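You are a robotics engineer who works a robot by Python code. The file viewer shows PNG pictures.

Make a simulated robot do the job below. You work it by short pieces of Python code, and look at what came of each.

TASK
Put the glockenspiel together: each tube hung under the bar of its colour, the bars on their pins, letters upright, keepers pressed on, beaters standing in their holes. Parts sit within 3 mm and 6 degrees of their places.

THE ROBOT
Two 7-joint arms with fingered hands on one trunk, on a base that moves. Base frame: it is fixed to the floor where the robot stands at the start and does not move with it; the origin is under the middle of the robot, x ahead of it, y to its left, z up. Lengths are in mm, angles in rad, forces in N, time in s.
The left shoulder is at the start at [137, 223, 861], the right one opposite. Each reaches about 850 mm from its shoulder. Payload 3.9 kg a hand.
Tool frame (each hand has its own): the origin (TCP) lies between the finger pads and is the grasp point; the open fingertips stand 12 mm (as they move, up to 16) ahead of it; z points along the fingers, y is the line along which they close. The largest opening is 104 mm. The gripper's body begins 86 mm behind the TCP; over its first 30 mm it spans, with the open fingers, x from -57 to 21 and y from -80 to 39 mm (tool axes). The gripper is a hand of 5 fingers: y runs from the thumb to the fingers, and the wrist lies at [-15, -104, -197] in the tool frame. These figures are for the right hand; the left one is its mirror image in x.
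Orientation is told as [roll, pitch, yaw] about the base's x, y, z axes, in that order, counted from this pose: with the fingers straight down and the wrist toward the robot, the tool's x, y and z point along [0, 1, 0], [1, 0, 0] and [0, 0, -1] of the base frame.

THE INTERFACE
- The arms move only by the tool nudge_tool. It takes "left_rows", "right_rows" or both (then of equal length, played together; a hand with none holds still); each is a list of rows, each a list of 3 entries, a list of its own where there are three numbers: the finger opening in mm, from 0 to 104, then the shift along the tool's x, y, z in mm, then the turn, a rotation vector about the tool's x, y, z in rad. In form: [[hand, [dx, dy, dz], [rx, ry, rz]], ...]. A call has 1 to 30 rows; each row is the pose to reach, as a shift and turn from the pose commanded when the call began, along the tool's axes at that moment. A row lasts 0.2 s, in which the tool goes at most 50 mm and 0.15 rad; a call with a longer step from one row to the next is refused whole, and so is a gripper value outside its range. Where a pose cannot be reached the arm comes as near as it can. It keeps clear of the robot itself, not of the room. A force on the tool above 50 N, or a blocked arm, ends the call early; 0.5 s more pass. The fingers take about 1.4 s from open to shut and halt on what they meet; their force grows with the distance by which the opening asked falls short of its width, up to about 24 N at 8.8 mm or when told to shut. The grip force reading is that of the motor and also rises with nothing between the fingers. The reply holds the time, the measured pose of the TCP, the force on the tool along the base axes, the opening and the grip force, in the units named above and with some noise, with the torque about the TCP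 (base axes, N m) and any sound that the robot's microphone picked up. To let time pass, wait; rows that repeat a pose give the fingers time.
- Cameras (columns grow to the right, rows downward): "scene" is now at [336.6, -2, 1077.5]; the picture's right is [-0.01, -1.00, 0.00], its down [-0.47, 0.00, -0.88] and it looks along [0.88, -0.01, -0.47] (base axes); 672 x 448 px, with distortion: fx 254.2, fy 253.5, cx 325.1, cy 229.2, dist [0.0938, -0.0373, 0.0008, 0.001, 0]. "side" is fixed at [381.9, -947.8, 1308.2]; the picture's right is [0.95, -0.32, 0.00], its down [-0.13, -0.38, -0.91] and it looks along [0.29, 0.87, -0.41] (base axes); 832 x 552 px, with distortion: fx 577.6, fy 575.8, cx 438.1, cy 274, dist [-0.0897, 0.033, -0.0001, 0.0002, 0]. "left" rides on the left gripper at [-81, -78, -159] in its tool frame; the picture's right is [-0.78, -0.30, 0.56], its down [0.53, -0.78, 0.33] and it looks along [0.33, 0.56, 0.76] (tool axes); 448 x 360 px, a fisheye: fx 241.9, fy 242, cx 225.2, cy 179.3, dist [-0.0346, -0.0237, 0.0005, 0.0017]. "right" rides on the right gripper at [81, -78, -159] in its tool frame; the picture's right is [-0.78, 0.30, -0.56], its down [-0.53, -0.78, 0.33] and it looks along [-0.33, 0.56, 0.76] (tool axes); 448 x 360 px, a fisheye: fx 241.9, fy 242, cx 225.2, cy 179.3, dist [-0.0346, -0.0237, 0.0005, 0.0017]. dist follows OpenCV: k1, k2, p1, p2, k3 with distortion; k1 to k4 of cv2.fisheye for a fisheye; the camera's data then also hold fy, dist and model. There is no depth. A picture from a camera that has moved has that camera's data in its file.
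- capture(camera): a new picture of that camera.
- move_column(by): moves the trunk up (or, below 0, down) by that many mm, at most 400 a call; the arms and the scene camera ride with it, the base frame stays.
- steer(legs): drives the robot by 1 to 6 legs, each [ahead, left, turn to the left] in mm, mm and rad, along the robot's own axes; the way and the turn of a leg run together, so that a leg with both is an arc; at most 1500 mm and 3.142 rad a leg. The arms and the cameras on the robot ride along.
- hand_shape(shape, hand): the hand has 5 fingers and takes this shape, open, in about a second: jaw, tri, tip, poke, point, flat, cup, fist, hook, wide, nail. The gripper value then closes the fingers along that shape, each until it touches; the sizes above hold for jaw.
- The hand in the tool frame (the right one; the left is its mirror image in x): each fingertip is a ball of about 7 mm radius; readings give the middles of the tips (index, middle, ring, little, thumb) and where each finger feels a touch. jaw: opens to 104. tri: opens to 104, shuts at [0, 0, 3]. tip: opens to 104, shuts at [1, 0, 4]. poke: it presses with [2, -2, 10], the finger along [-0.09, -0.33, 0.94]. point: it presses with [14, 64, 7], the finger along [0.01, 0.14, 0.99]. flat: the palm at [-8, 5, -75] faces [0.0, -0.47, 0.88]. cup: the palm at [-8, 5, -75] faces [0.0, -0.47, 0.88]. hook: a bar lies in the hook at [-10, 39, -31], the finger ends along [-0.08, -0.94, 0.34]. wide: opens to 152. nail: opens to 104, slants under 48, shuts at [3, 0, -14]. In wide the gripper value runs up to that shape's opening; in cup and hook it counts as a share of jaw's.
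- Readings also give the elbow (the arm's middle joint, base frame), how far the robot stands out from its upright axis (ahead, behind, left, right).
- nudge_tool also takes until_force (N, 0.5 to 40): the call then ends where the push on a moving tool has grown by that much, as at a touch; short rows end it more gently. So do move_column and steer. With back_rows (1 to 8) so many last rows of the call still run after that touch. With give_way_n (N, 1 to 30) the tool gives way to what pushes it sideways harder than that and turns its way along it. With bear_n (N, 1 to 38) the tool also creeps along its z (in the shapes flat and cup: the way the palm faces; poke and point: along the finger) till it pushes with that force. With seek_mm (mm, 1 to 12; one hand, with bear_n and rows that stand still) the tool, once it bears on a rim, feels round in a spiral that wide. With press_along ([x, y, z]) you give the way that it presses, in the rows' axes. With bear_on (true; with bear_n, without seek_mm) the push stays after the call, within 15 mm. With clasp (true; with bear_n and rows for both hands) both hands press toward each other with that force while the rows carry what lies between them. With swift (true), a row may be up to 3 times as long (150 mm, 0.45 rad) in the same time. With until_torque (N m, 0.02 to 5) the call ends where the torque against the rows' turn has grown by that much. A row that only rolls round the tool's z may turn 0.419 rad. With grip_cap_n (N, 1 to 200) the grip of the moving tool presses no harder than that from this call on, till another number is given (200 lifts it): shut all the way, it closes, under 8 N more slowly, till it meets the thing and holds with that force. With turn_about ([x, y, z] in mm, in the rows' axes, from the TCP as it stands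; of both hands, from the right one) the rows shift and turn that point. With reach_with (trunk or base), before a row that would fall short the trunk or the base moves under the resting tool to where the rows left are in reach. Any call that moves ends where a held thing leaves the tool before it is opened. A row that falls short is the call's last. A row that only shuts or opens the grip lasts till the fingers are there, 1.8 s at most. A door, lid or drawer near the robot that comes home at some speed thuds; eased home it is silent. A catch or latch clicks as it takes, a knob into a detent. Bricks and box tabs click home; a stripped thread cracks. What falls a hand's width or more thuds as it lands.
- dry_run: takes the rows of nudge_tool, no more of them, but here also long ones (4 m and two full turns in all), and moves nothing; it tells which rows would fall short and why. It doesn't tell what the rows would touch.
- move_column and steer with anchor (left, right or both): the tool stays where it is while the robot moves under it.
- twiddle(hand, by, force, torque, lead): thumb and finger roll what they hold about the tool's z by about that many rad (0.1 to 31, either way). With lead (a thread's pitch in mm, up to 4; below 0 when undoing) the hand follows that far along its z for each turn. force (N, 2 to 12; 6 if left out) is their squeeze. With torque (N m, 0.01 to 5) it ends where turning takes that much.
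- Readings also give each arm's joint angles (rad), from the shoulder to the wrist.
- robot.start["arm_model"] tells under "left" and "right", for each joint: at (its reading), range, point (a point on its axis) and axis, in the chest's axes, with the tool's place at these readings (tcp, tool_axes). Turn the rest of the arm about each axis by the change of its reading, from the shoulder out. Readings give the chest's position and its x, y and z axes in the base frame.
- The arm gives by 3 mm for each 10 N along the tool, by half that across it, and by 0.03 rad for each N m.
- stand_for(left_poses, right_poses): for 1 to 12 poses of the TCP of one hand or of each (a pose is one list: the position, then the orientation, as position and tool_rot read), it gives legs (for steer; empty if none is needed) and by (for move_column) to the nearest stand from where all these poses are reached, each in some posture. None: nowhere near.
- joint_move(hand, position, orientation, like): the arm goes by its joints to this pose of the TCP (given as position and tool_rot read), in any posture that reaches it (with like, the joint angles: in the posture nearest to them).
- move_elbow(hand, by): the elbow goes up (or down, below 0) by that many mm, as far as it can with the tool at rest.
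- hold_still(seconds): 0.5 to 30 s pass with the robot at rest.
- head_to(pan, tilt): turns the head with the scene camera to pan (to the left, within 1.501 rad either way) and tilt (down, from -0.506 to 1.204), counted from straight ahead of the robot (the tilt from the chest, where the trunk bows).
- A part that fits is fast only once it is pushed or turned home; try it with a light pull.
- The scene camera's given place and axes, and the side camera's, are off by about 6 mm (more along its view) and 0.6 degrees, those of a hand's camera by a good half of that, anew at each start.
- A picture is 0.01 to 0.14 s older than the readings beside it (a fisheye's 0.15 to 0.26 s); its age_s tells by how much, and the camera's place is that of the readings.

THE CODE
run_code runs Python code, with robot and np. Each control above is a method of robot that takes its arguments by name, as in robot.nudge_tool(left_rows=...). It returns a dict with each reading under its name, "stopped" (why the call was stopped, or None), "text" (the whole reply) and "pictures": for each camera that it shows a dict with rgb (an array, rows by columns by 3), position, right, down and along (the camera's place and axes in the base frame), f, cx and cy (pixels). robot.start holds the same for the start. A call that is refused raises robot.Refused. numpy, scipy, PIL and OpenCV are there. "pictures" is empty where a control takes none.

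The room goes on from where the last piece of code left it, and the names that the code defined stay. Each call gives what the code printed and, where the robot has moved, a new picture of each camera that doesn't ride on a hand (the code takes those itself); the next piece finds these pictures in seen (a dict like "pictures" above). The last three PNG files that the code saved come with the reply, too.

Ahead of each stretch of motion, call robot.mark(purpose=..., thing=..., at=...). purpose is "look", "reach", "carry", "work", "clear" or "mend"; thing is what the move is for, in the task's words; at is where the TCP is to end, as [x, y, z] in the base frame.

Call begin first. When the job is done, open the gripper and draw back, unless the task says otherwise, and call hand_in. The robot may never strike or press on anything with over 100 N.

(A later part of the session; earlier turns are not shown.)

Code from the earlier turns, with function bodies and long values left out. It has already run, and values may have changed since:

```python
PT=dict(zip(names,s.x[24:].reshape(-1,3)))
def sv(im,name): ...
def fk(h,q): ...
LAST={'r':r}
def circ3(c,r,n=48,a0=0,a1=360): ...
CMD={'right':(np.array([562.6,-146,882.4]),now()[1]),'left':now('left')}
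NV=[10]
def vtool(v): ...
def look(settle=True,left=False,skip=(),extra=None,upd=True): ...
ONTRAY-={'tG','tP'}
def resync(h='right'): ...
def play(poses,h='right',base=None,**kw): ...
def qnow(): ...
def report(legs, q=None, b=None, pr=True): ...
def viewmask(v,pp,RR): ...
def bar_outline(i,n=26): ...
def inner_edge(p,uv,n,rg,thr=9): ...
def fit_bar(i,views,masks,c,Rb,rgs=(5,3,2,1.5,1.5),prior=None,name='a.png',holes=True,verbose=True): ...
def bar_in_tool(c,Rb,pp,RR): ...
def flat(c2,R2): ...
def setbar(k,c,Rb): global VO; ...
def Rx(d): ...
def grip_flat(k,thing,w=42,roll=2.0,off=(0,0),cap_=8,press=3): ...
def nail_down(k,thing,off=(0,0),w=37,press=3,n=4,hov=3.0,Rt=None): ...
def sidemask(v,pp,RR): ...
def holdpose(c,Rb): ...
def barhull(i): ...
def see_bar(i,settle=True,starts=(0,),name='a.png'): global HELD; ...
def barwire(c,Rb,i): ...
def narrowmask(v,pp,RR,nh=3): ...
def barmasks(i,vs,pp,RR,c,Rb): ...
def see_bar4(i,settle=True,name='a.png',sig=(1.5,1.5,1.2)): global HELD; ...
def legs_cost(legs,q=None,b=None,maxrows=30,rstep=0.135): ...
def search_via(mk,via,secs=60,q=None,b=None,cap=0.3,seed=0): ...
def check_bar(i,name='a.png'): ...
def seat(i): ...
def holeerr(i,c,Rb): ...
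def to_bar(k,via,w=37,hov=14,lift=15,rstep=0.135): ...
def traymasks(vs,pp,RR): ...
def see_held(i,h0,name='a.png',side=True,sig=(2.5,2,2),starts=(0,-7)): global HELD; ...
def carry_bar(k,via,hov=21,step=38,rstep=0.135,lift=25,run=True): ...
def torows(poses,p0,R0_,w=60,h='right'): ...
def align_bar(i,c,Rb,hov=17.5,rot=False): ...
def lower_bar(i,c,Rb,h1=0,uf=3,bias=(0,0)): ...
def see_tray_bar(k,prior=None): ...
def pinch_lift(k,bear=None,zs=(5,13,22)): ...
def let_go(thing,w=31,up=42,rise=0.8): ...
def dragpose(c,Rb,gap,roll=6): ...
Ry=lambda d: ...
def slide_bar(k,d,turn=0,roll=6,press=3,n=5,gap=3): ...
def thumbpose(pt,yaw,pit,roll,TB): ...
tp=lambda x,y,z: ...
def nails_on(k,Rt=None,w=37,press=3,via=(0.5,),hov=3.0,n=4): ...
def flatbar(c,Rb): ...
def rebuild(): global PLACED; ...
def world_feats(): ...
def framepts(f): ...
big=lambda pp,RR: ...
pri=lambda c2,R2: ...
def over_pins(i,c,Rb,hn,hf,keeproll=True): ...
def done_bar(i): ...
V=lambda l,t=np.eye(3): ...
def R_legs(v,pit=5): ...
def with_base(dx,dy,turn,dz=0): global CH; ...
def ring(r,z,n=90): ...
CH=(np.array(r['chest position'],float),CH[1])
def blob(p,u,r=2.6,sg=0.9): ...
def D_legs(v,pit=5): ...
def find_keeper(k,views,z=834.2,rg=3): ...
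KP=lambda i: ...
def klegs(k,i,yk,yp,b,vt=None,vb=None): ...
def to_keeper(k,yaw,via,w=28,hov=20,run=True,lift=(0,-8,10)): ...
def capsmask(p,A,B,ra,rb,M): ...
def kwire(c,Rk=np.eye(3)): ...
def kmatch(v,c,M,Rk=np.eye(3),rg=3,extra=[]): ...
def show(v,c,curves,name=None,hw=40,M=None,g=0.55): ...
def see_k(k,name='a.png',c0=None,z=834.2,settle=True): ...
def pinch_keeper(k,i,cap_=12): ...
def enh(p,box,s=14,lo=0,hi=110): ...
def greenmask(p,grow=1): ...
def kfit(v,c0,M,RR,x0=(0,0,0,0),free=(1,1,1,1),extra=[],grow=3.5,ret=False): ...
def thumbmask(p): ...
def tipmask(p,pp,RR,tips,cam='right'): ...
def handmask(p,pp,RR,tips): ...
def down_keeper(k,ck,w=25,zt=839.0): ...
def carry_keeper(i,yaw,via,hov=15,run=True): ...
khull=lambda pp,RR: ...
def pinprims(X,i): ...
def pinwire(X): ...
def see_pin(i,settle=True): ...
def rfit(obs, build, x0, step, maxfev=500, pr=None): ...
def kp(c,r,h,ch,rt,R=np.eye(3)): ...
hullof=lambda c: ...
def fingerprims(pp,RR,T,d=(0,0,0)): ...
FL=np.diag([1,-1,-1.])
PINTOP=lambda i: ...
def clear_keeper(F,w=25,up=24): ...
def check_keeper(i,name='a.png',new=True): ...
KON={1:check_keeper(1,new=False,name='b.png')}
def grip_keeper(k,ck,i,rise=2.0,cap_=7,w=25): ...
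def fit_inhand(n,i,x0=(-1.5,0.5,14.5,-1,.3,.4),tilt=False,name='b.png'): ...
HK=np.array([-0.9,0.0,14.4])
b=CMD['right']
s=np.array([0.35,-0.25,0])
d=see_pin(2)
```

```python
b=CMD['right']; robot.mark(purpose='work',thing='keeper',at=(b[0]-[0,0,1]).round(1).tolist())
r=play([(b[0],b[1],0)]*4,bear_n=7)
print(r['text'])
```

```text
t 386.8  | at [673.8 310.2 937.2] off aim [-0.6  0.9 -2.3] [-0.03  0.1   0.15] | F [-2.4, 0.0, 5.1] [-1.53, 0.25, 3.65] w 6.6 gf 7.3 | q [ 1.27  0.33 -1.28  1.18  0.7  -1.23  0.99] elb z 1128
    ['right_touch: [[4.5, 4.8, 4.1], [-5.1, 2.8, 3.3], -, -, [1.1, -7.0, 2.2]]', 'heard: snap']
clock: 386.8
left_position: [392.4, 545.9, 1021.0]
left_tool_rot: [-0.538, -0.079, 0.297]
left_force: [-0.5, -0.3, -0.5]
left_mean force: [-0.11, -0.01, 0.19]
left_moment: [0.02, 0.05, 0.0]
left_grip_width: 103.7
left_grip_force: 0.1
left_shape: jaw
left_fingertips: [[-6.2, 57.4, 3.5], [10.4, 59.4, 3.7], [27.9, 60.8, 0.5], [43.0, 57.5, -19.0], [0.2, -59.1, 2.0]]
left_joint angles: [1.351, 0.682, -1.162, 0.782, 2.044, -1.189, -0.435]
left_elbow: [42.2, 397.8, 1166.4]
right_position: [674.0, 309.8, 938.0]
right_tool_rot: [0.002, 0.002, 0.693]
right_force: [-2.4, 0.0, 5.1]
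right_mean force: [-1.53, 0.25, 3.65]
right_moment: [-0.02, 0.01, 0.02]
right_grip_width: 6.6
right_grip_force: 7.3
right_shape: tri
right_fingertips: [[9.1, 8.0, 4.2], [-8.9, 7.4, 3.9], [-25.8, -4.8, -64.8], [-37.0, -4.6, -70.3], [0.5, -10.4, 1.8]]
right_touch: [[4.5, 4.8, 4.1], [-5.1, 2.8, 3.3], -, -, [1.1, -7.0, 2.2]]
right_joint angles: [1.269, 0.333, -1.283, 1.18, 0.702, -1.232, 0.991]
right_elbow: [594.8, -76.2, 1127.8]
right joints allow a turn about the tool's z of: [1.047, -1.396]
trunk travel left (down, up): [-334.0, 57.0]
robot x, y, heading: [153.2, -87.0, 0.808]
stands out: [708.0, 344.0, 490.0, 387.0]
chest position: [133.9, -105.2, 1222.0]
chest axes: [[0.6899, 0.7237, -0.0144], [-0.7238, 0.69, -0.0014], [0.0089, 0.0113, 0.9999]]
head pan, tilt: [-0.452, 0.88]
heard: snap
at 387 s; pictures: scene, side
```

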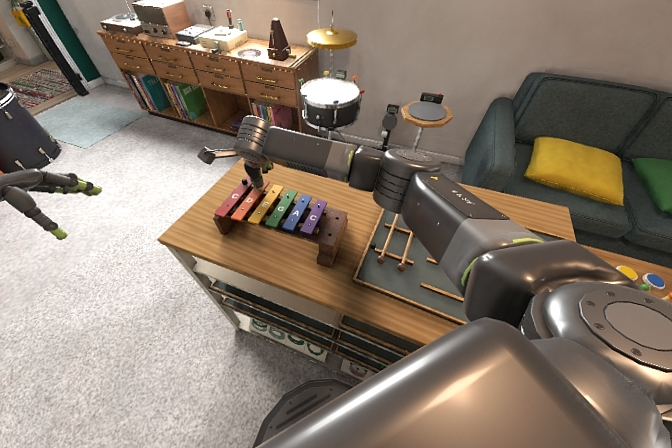

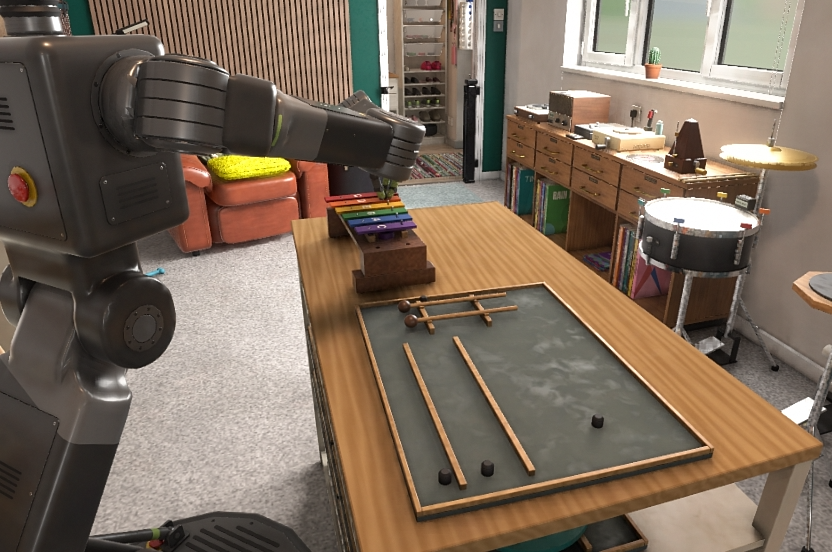

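```python
r=clear_keeper(4.0)
X=check_keeper(2)
print(CH, r['chest position'], r['chest axes'])
try: KON.append(X)
except Exception as e: print(e, KON)
print(ONTRAY, {k:PT[k].round(1) for k in PT if k[0]=='k'})
```

```text
t 388.1  | at [674.5 309.  961.4] off aim [ 0.7 -1.2 -3.3] [-0.   -0.04 -0.16] | F [0.7, 0.2, 0.6]  w 23.4 gf 0.0 | q [ 1.3   0.34 -1.26  1.2   0.72 -1.28  0.98] elb z 1142
r97 right 11 feats, med 0.34 px shift [-0.8 -0.1  0.9] [ 0.07  0.   -0.07]
tool seen [674.07 310.23 962.16] minus cmd [-0.45  1.21  0.78] [-0.   -0.03  0.13]
l97 left 19 feats, med 0.16 px shift [ 1.3 -0.5 -0. ] [ 0.06 -0.08 -0.01]
l97 [ 0.35 -0.16] 0.015
(array([ 136. , -104.2, 1213.4]), array([[ 0.69, -0.72,  0.01],
       [ 0.72,  0.69,  0.01],
       [-0.02, -0.  ,  1.  ]])) [136.2, -104.5, 1221.3] [[0.6899, 0.7237, -0.0153], [-0.7238, 0.69, -0.001], [0.0098, 0.0118, 0.9999]]
'dict' object has no attribute 'append' {1: array([676.87, 356.24, 925.2 ])}
{'k2', 'k4', 'k6', 'k5'} {'k1': array([ 859.9, -127.4,  834.2]), 'k2': array([656.8, -47.1, 834.2]), 'k3': array([ 617.4, -202.8,  834.2]), 'k4': array([ 766.3, -449.7,  834.2]), 'k5': array([ 598.9, -482. ,  834.2]), 'k6': array([ 548.6, -477.9,  834.2])}
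at 389 s; pictures: scene, side, a.png
```

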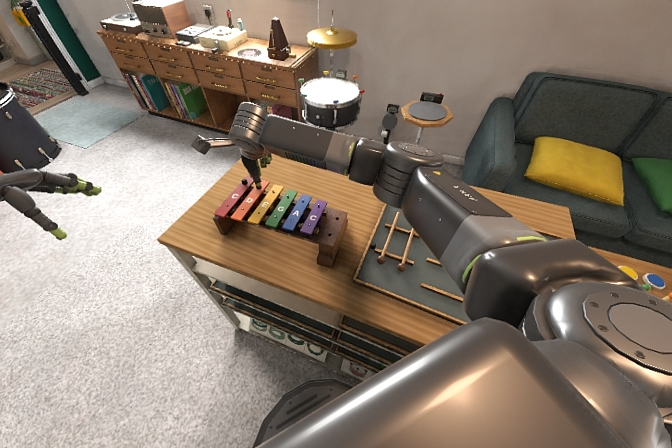

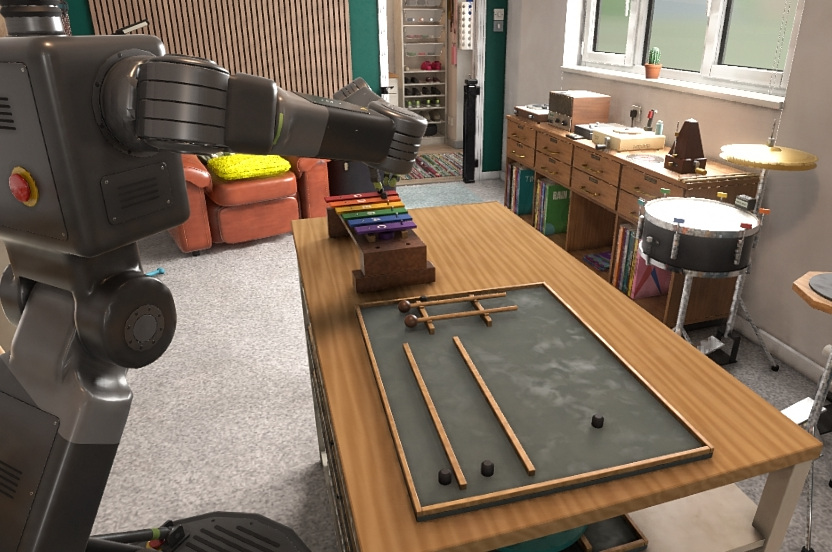

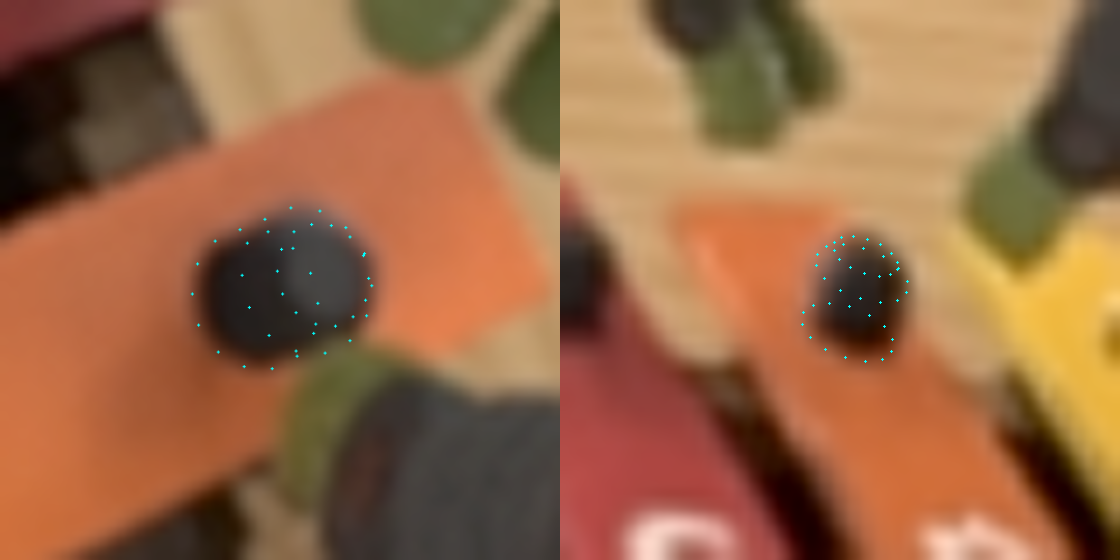

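```python
KON[2]=X; CH=(np.array(r['chest position']),np.array(r['chest axes']).T)
print(np.round(CH[0]+CH[1]@fk('right',qnow())[0],1))
b=CMD['right']
for yk in(-30,-15,0,40,55,70):
    for yp in (40,):
        L=klegs('k4',3,yk,yp,b,vt=[(720,100,975,yp+(yk-yp)*0.3),(770,-250,940,yp+(yk-yp)*0.7)],vb=[(770,-250,945,yp+(yk-yp)*0.7),(720,80,985,yp+(yk-yp)*0.3)])
        print(yk,yp); report(L)
```

```text
[672.9 308.3 964.6]
-30 40
  k4 to    rows 22 err 0.1 margin 0.39 (j4) maxstep 0.14 elbow z 1136..1300 end 1286 q [ 0.86  1.95 -1.73  1.8   0.63 -0.67  1.96]
  down     rows  1 err 0.1 margin 0.67 (j2) maxstep 0.00 elbow z 1275..1275 end 1275 q [ 0.87  1.9  -1.79  1.77  0.57 -0.66  2.03]
  carry    rows 21 err 0.1 margin 0.38 (j4) maxstep 0.12 elbow z 1123..1297 end 1123 q [ 1.23  0.48 -1.24  1.42  0.7  -1.32  1.02]
  set      rows  1 err 0.0 margin 0.67 (j6) maxstep 0.00 elbow z 1127..1127 end 1127 q [ 1.24  0.48 -1.23  1.42  0.7  -1.33  1.02]
-15 40
  k4 to    rows 22 err 0.1 margin 0.39 (j4) maxstep 0.14 elbow z 1136..1302 end 1284 q [ 0.96  1.99 -1.84  1.77  0.55 -0.47  1.75]
  down     rows  1 err 0.1 margin 0.62 (j2) maxstep 0.00 elbow z 1271..1271 end 1271 q [ 1.02  1.95 -1.92  1.74  0.48 -0.46  1.82]
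  carry    rows 21 err 0.1 margin 0.39 (j4) maxstep 0.12 elbow z 1123..1301 end 1123 q [ 1.23  0.48 -1.23  1.42  0.69 -1.32  1.02]
  set      rows  1 err 0.0 margin 0.67 (j6) maxstep 0.00 elbow z 1126..1126 end 1126 q [ 1.24  0.48 -1.23  1.42  0.7  -1.34  1.01]
0 40
  k4 to    rows 22 err 0.1 margin 0.41 (j4) maxstep 0.14 elbow z 1136..1305 end 1280 q [ 1.04  2.02 -1.91  1.71  0.65 -0.25  1.4 ]
  down     rows  1 err 0.1 margin 0.54 (j3) maxstep 0.00 elbow z 1262..1262 end 1262 q [ 1.15  1.99 -2.02  1.68  0.57 -0.25  1.44]
  carry    rows 21 err 0.1 margin 0.40 (j4) maxstep 0.14 elbow z 1122..1303 end 1122 q [ 1.23  0.48 -1.23  1.42  0.69 -1.32  1.02]
  set      rows  1 err 0.0 margin 0.67 (j6) maxstep 0.00 elbow z 1125..1125 end 1125 q [ 1.24  0.48 -1.22  1.42  0.7  -1.34  1.01]
40 40
  k4 to    rows 22 err 0.1 margin 0.44 (j3) maxstep 0.31 elbow z 1137..1291 end 1210 q [ 1.59  2.08 -2.12  1.42  2.33 -0.57 -1.06]
  down     rows  1 err 0.1 margin 0.35 (j3) maxstep 0.00 elbow z 1198..1198 end 1198 q [ 1.66  2.07 -2.21  1.38  2.35 -0.55 -1.11]
  carry    rows 21 err 0.1 margin 0.41 (j3) maxstep 0.31 elbow z 1108..1300 end 1108 q [ 1.17  0.46 -1.14  1.42  0.64 -1.36  0.97]
  set      rows  1 err 0.0 margin 0.64 (j6) maxstep 0.00 elbow z 1111..1111 end 1111 q [ 1.18  0.46 -1.14  1.42  0.65 -1.37  0.97]
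55 40
  k4 to    rows 22 err 0.1 margin 0.34 (j5) maxstep 0.30 elbow z 1137..1275 end 1208 q [ 1.6   2.01 -2.15  1.27  2.52 -0.77 -1.43]
  down     rows  1 err 0.1 margin 0.31 (j5) maxstep 0.00 elbow z 1198..1198 end 1198 q [ 1.67  1.99 -2.26  1.23  2.56 -0.75 -1.48]
  carry    rows 21 err 0.1 margin 0.33 (j5) maxstep 0.31 elbow z 1111..1281 end 1111 q [ 1.19  0.46 -1.16  1.42  0.65 -1.35  0.98]
  set      rows  1 err 0.0 margin 0.64 (j6) maxstep 0.00 elbow z 1114..1114 end 1114 q [ 1.2   0.46 -1.16  1.42  0.66 -1.36  0.98]
70 40
  k4 to    rows 22 err 0.1 margin 0.15 (j5) maxstep 0.29 elbow z 1138..1265 end 1215 q [ 1.52  1.89 -2.18  1.12  2.71 -0.96 -1.76]
  down     rows  1 err 0.1 margin 0.08 (j5) maxstep 0.00 elbow z 1207..1207 end 1207 q [ 1.58  1.86 -2.31  1.07  2.79 -0.95 -1.82]
  carry    rows 21 err 0.1 margin 0.12 (j5) maxstep 0.30 elbow z 1114..1268 end 1114 q [ 1.2   0.47 -1.18  1.42  0.66 -1.34  0.99]
  set      rows  1 err 0.0 margin 0.65 (j6) maxstep 0.00 elbow z 1118..1118 end 1118 q [ 1.21  0.47 -1.18  1.42  0.67 -1.35  0.99]
at 389 s; pictures: none, as the robot has not moved
```

```python
r=to_keeper('k4',-15,[(720,100,975,23),(770,-250,940,2)],w=25,hov=18)
ck=see_k('k4')
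```

```text
k4       rows 22 err 0.1 margin 0.39 (j4) maxstep 0.14 elbow z 1136..1301 end 1283 q [ 0.97  1.99 -1.85  1.78  0.54 -0.47  1.76]
22 every row is in reach
t 394.3  | at [ 765.7 -450.3  856.3] off aim [ 0.1 -2.1 -0.8] [ 0.16 -0.04 -0.  ] | F [-1.3, 0.0, 0.1]  w 25.9 gf 0.1 | q [ 0.97  1.99 -1.84  1.78  0.54 -0.47  1.76] elb z 1283
r98 no features
tool seen [ 765.46 -450.51  855.97] minus cmd [-0.21 -2.32 -1.13] [ 0.15 -0.04 -0.01]
keeper [ 765.5 -450.2  834.2] cost 0.058 in tool [ 0.28 -0.03 21.77]
at 395 s; pictures: scene, side, a.png
```

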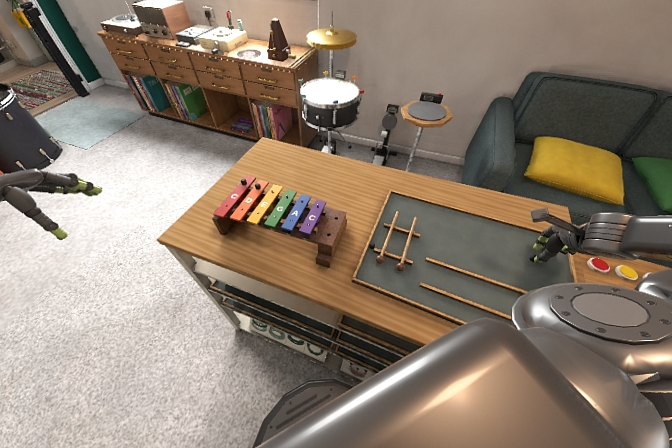

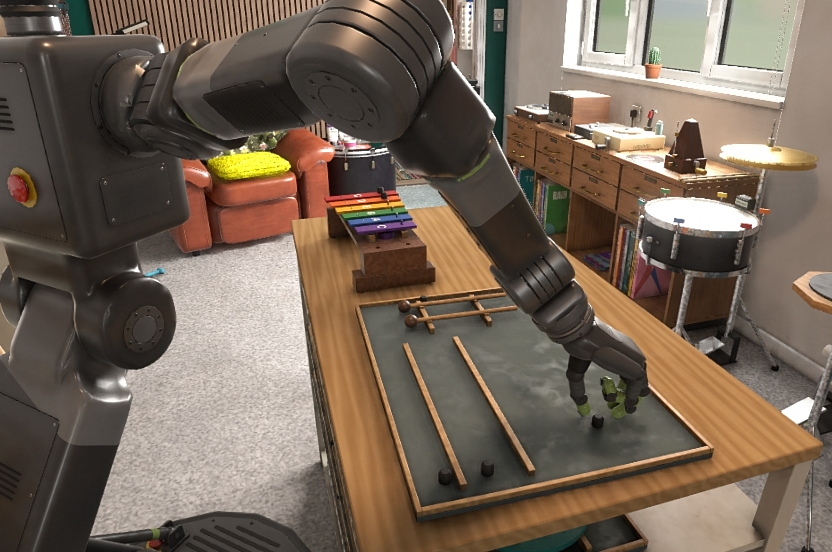

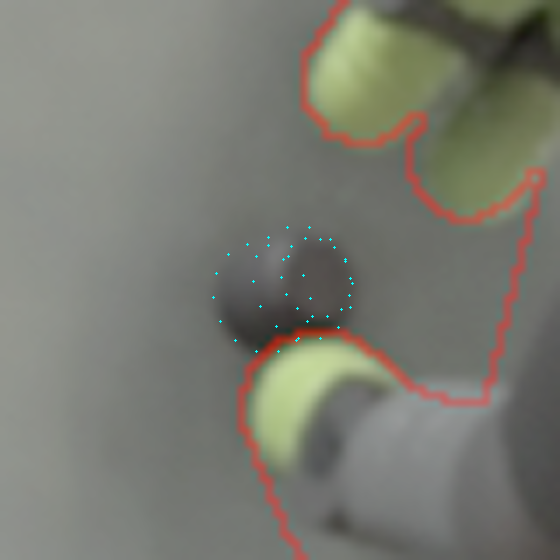

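```python
r=grip_keeper('k4',ck,3)
v=look(extra=khull); pp,RR=vtool(v); kb=pp+RR@HK
sv(np.hstack([show(v,kb,kwire(kb-RR[:,2]*6.75,RR@np.diag([1,-1,-1.])),hw=30,g=0.8),show(v,kb,[],hw=30,g=0.8)]),'a.png')
```

```text
t 396.0  | at [ 765.  -446.2  838.8] off aim [0.1 2.5 0.2] [ 0.07 -0.11  0.1 ] | F [0.0, 0.3, 0.2]  w 25.9 gf 0.0 | q [ 1.01  1.96 -1.91  1.76  0.48 -0.48  1.82] elb z 1273
t 398.1  | at [ 765.2 -446.8  843.6] off aim [0.3 1.9 3. ] [-0.01 -0.12  0.14] | F [0.8, 1.5, 1.0] [0.26, 0.24, 1.08] w 5.1 gf 4.7 | q [ 1.    1.96 -1.9   1.76  0.48 -0.48  1.82] elb z 1273
    ['right_touch: [[4.4, 5.0, 5.5], [-6.4, 3.9, 5.9], -, -, [0.0, -7.3, 4.2]]']
[[7.6, 8.3, 4.0], [-9.1, 8.3, 4.5], [-25.5, -7.4, -61.3], [-35.9, -8.1, -67.2], [0.5, -12.6, 2.9]] raised 5.0
t 399.2  | at [ 764.9 -446.9  877.8] off aim [0.  1.8 3.2] [ 0.03 -0.21 -0.  ] | F [0.1, 0.2, -0.4]  w 4.1 gf 4.3 | q [ 0.94  2.04 -1.77  1.82  0.63 -0.49  1.67] elb z 1297
    ['right_touch: [[4.4, 5.3, 4.9], [-7.3, 4.6, 5.7], -, -, [-0.3, -7.1, 3.9]]']
r99 no features
tool seen [ 764.95 -445.84  876.99] minus cmd [0.06 2.83 2.39] [ 0.02 -0.17  0.01]
at 400 s; pictures: scene, side, a.png
```

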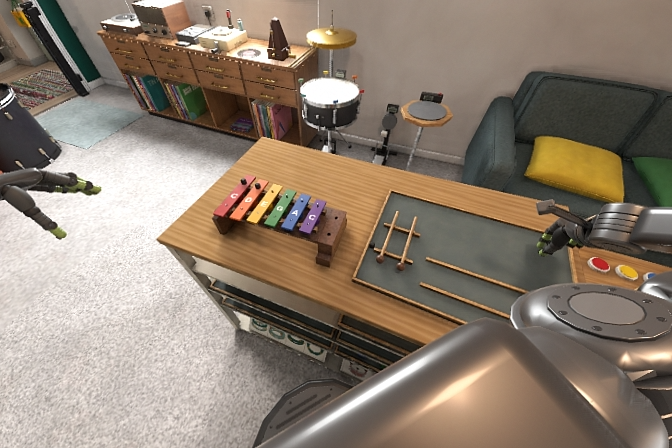

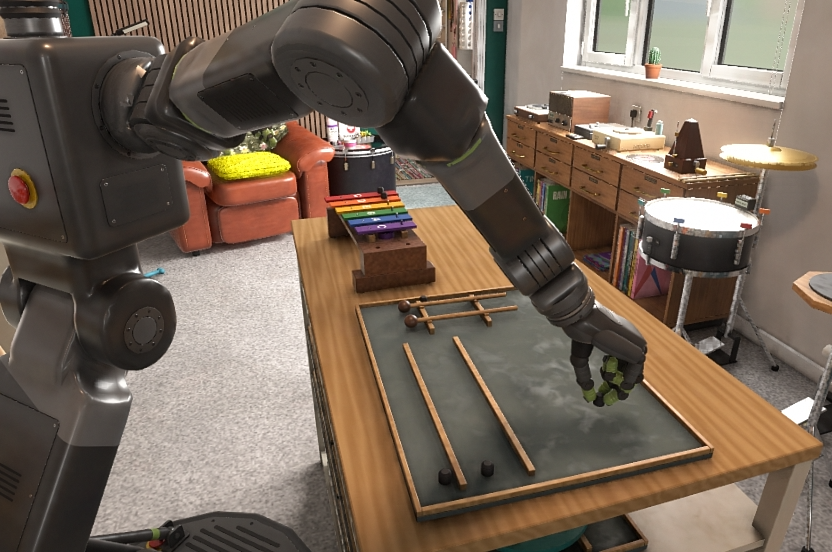

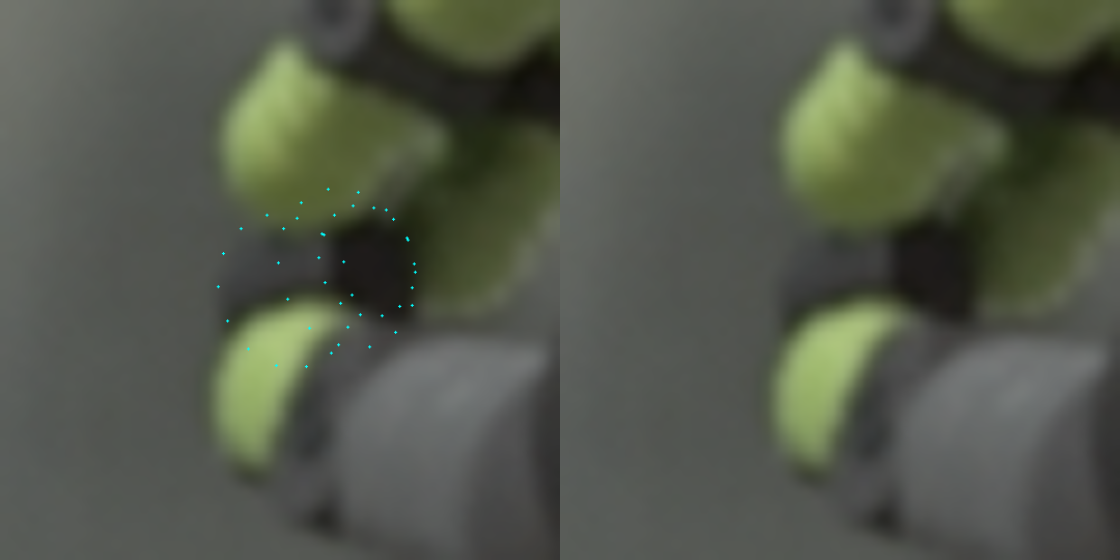

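```python
HK=np.array([-1.2,0.0,15.5])
r=carry_keeper(3,40,[(770,-250,945,2),(720,80,990,23)],hov=13)
d=see_pin(3); x=fit_inhand(NV[0],3,x0=(-1.2,0,15.5,-1,.3,.4),tilt=True)
```

```text
carry    rows 20 err 0.1 margin 0.38 (j4) maxstep 0.13 elbow z 1128..1303 end 1128 q [ 1.25  0.48 -1.23  1.42  0.71 -1.34  1.01]
20 every row is in reach
t 404.9  | at [672.3 260.4 962.4] off aim [ 0.6 -2.7 -1.7] [-0.12  0.17 -0.16] | F [0.0, 0.8, -1.1]  w 4.9 gf 6.7 | q [ 1.23  0.48 -1.19  1.44  0.69 -1.36  1.  ] elb z 1123
    ['right_touch: [[4.5, 4.2, 4.1], [-6.4, 5.3, 4.9], -, -, [-1.6, -7.3, 3.5]]']
r100 right 14 feats, med 0.30 px shift [0.7 0.2 1.1] [ 0.11 -0.06 -0.03]
tool seen [672.39 261.39 963.26] minus cmd [ 0.77 -1.64 -0.81] [-0.05  0.18 -0.07]
l100 left 20 feats, med 0.19 px shift [ 1.6 -0.8  0.1] [-0.   -0.08 -0.02]
keeper bottom minus pin top [ 0.72 -1.66 12.19]
100 keeper bottom in tool [-2.03 -0.07 16.64] fingers off [-2.27 -0.39  0.83] [-2.48  5.56] minus pin [ 1.2  -2.33 11.04]
at 405 s; pictures: scene, side, a.png, b.png
```

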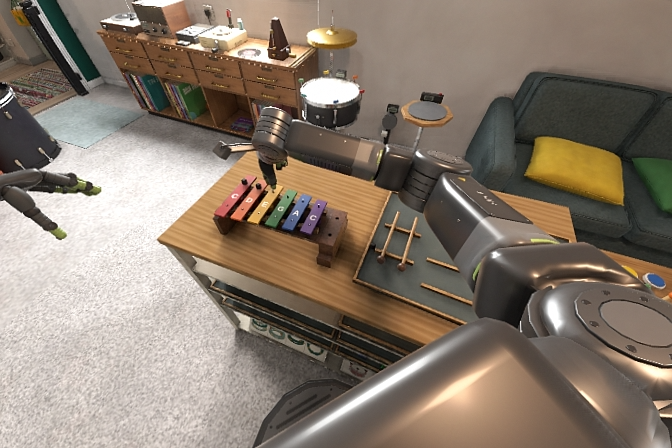

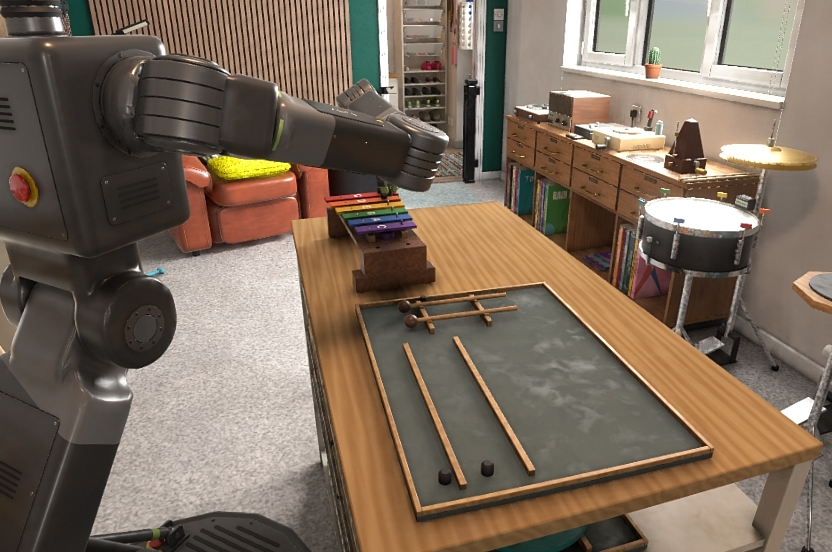

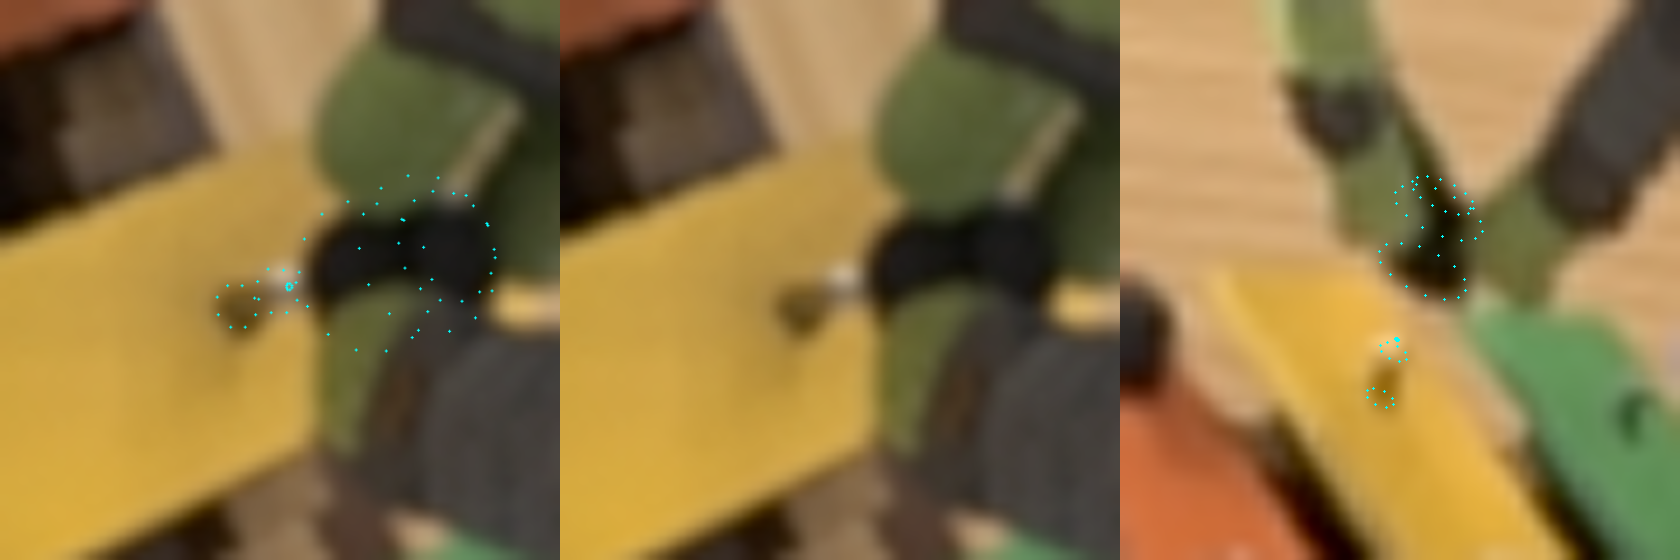

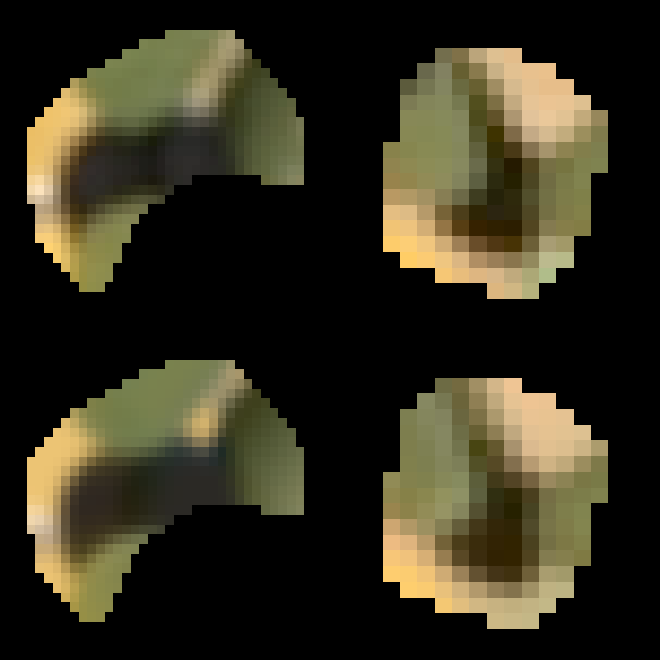

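```python
x2=fit_inhand(NV[0],3,x0=(-1.8,0,16.2,-2,-.3,.6),tilt=False,name='c.png')
def fit_pin(n,i,name='b.png'):
    vr,vl='r%d'%n,'l%d'%n; pp,RR=vtool(vr); X=PINTOP(i)
    def build(x,v):
        Y=X+[x[0],x[1],0]
        return pinprims(Y,i)+kp(pp+RR@HK,7.1,14,3.5,4.6,RR@FL)
    hull=np.vstack([circ3(X+[0,0,z],4.2,12) for z in(-5,0)])
    x=rfit([(vr,hull,None,1.0),(vl,hull,None,1.0)],build,[0,0],[.6,.6],maxfev=150); sv(LAST['kimg'],name); print('pin minus nominal',x.round(2)); return X+[x[0],x[1],0]
HK=x2[:3].copy(); Y=fit_pin(NV[0],3)
```

```text
100 keeper bottom in tool [-2.17 -0.09 16.33] fingers off [-2.21 -0.43  0.85] [] minus pin [ 1.28 -2.46 11.35]
pin minus nominal [0.79 0.99]
at 405 s; pictures: c.png, b.png
```

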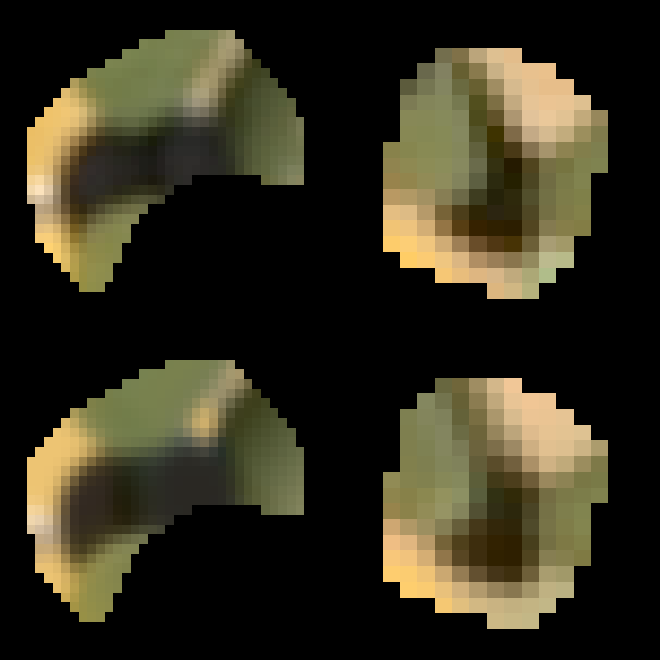

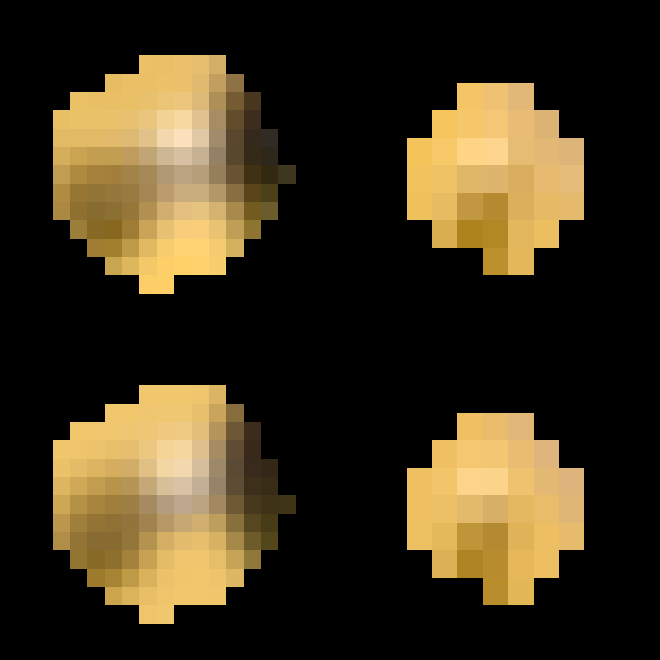

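```python
def centre(i,off=(0.3,0.4),g=0.8,hz=3.5):
    b=CMD['right']; d=b[0]+b[1]@HK-(PINTOP(i)+[off[0],off[1],0]); print('off',d.round(2))
    s=np.array([-d[0]*g,-d[1]*g,-(d[2]-hz)])
    r=play([(b[0]+s*[0.7,0.7,0.55],b[1],0),(b[0]+s,b[1],0)])
    return see_pin(i)-[off[0],off[1],0]
d=centre(3); print(d)
```

```text
off [ 0.98 -2.86 11.35]
t 406.1  | at [671.4 264.  954.9] off aim [-0.2  0.3 -0.5] [0.04 0.03 0.01] | F [-0.1, 0.0, 0.0]  w 4.3 gf 7.0 | q [ 1.24  0.48 -1.23  1.43  0.7  -1.34  1.02] elb z 1123
    ['right_touch: [[4.6, 3.4, 4.0], [-6.5, 5.6, 5.0], -, -, [0.2, -6.8, 3.9]]']
r101 right 11 feats, med 0.25 px shift [ 0.9 -1.   0.3] [ 0.16 -0.11 -0.07]
tool seen [671.89 264.   955.14] minus cmd [ 0.29  0.32 -0.27] [0.13 0.06 0.17]
l101 left 19 feats, med 0.18 px shift [ 1.4 -0.8  0.6] [ 0.01 -0.1   0.02]
keeper bottom minus pin top [0.77 0.19 3.23]
[ 0.47 -0.21  3.23]
at 407 s; pictures: scene, side, a.png
```

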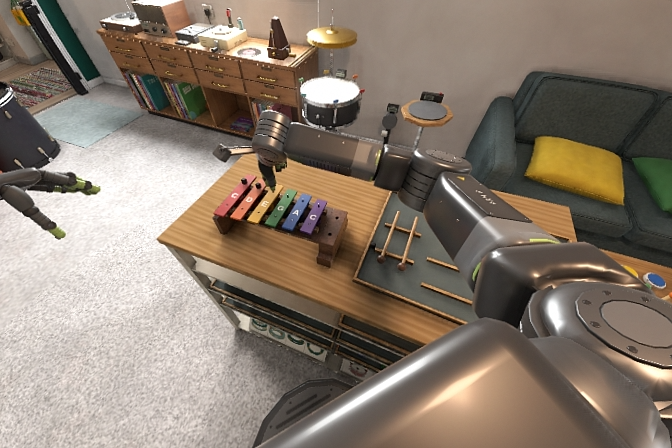

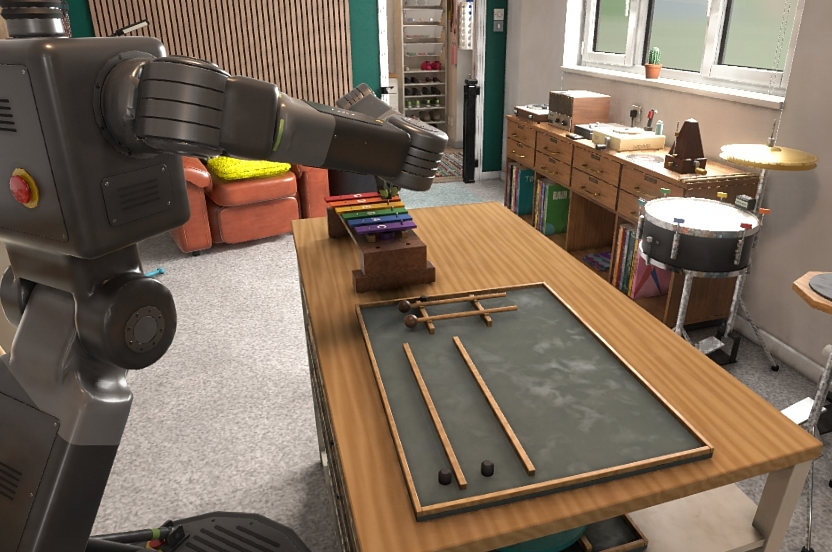

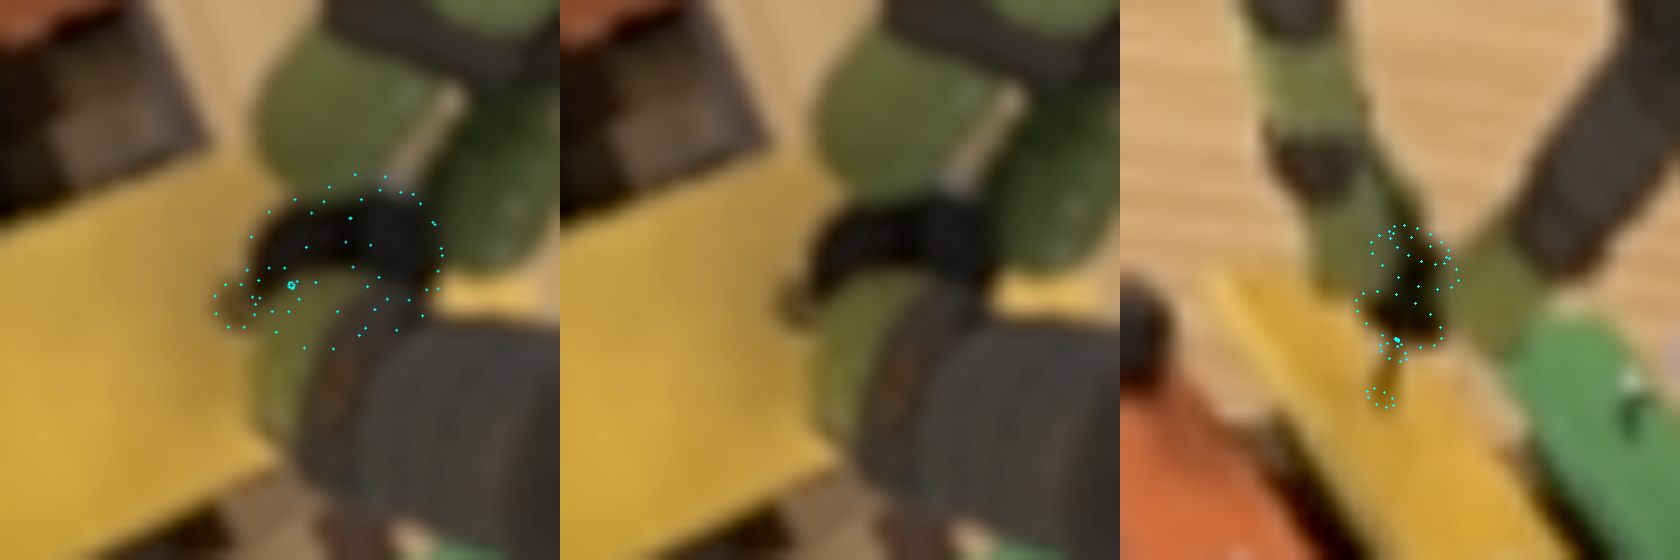

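```python
def set_keeper(i,d,g=0.6):
    b=CMD['right']; s=np.array([-d[0]*g,-d[1]*g,0]); H=d[2]+11.0
    r=play([(b[0]+s+[0,0,-z],b[1],0) for z in np.linspace(2,H,6)],until_force=3)
    dz=CMD['right'][0][2]-b[0][2]+d[2] if r['stopped'] else r['right_position'][2]-b[0][2]+d[2]
    print('depth',round(dz,1))
    if dz>-7: see_pin(i); return r,False
    if 'heard' in r['text']: return r,True
    resync(); b=CMD['right']; robot.mark(purpose='work',thing='keeper',at=(b[0]-[0,0,1]).round(1).tolist())
    r=play([(b[0],b[1],0)]*4,bear_n=7); return r,'snap' in r['text']
r,ok=set_keeper(3,d); print(ok)
```

```text
t 408.6 STOP stopped in row 6 (right hand): the force on the tool changed by as much as was asked; the commanded pose now l | at [671.  262.9 943. ] off aim [-0.6 -1.2  2.1] [-0.03 -0.15 -0.11] | F [-1.5, -0.5, 1.5]  w 4.4 gf 6.6 | q [ 1.22  0.47 -1.23  1.41  0.68 -1.32  1.02] elb z 1117
    ['right_touch: [[4.9, 3.6, 5.6], [-6.0, 4.3, 5.0], -, -, [0.0, -8.1, 4.0]]', 'heard: snap']
depth -8.9
True
at 409 s; pictures: scene, side
```

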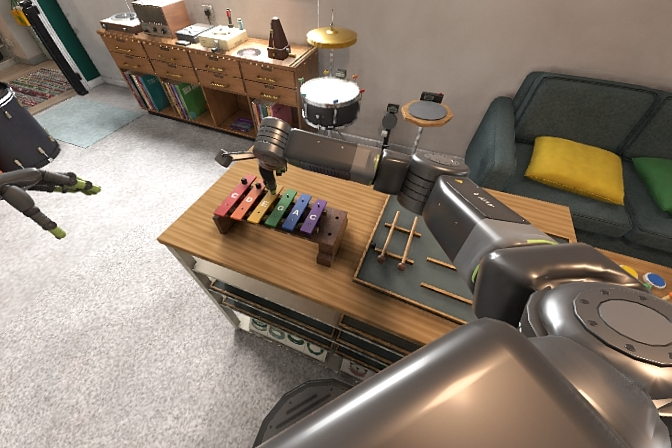

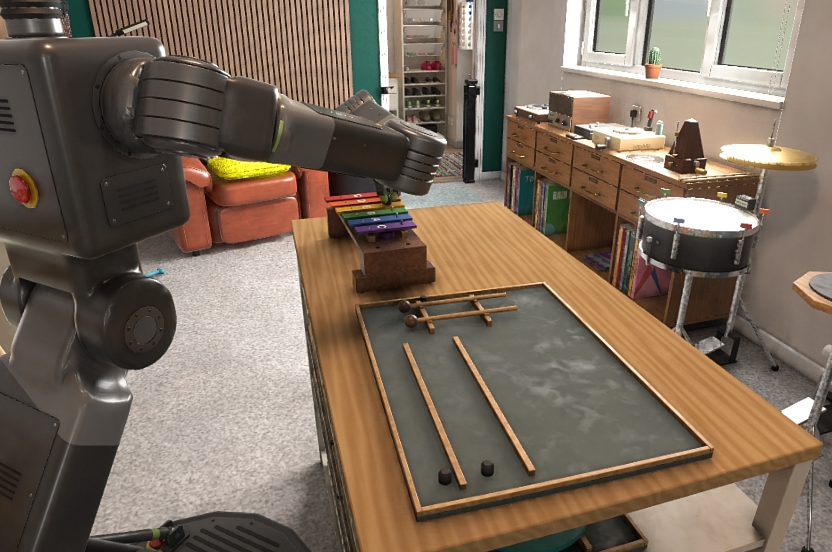

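```python
b=CMD['right']; robot.mark(purpose='work',thing='keeper',at=(b[0]-[0,0,1]).round(1).tolist())
r=play([(b[0],b[1],0)]*3,bear_n=7)
r=clear_keeper(4.0)
KON[3]=check_keeper(3)
```

```text
t 409.5  | at [671.6 262.5 942.6] off aim [ 0.7 -0.4 -0.4] [-0.01  0.02 -0.06] | F [-0.5, -2.2, 6.6] [-1.42, -1.31, 4.21] w 5.0 gf 7.1 | q [ 1.21  0.47 -1.23  1.41  0.68 -1.31  1.02] elb z 1117
    ['right_touch: [[3.6, 3.3, 4.9], [-5.8, 3.5, 6.0], -, -, [0.0, -8.2, 4.6]]']
t 410.7  | at [670.6 261.5 965.8] off aim [-1.  -1.  -4.2] [-0.13  0.08 -0.02] | F [0.5, 0.6, 0.5]  w 22.8 gf 0.1 | q [ 1.24  0.48 -1.21  1.44  0.7  -1.37  1.01] elb z 1127
r102 right 13 feats, med 0.23 px shift [ 1.3 -0.5  0.8] [ 0.19 -0.05 -0.06]
tool seen [671.09 263.04 966.09] minus cmd [0.47 1.51 0.33] [ 0.1  -0.06  0.17]
l102 left 20 feats, med 0.20 px shift [ 1.4 -0.6  0.4] [-0.02 -0.08 -0.02]
l102 [ 0.05 -0.22] 0.032
at 411 s; pictures: scene, side, a.png
```

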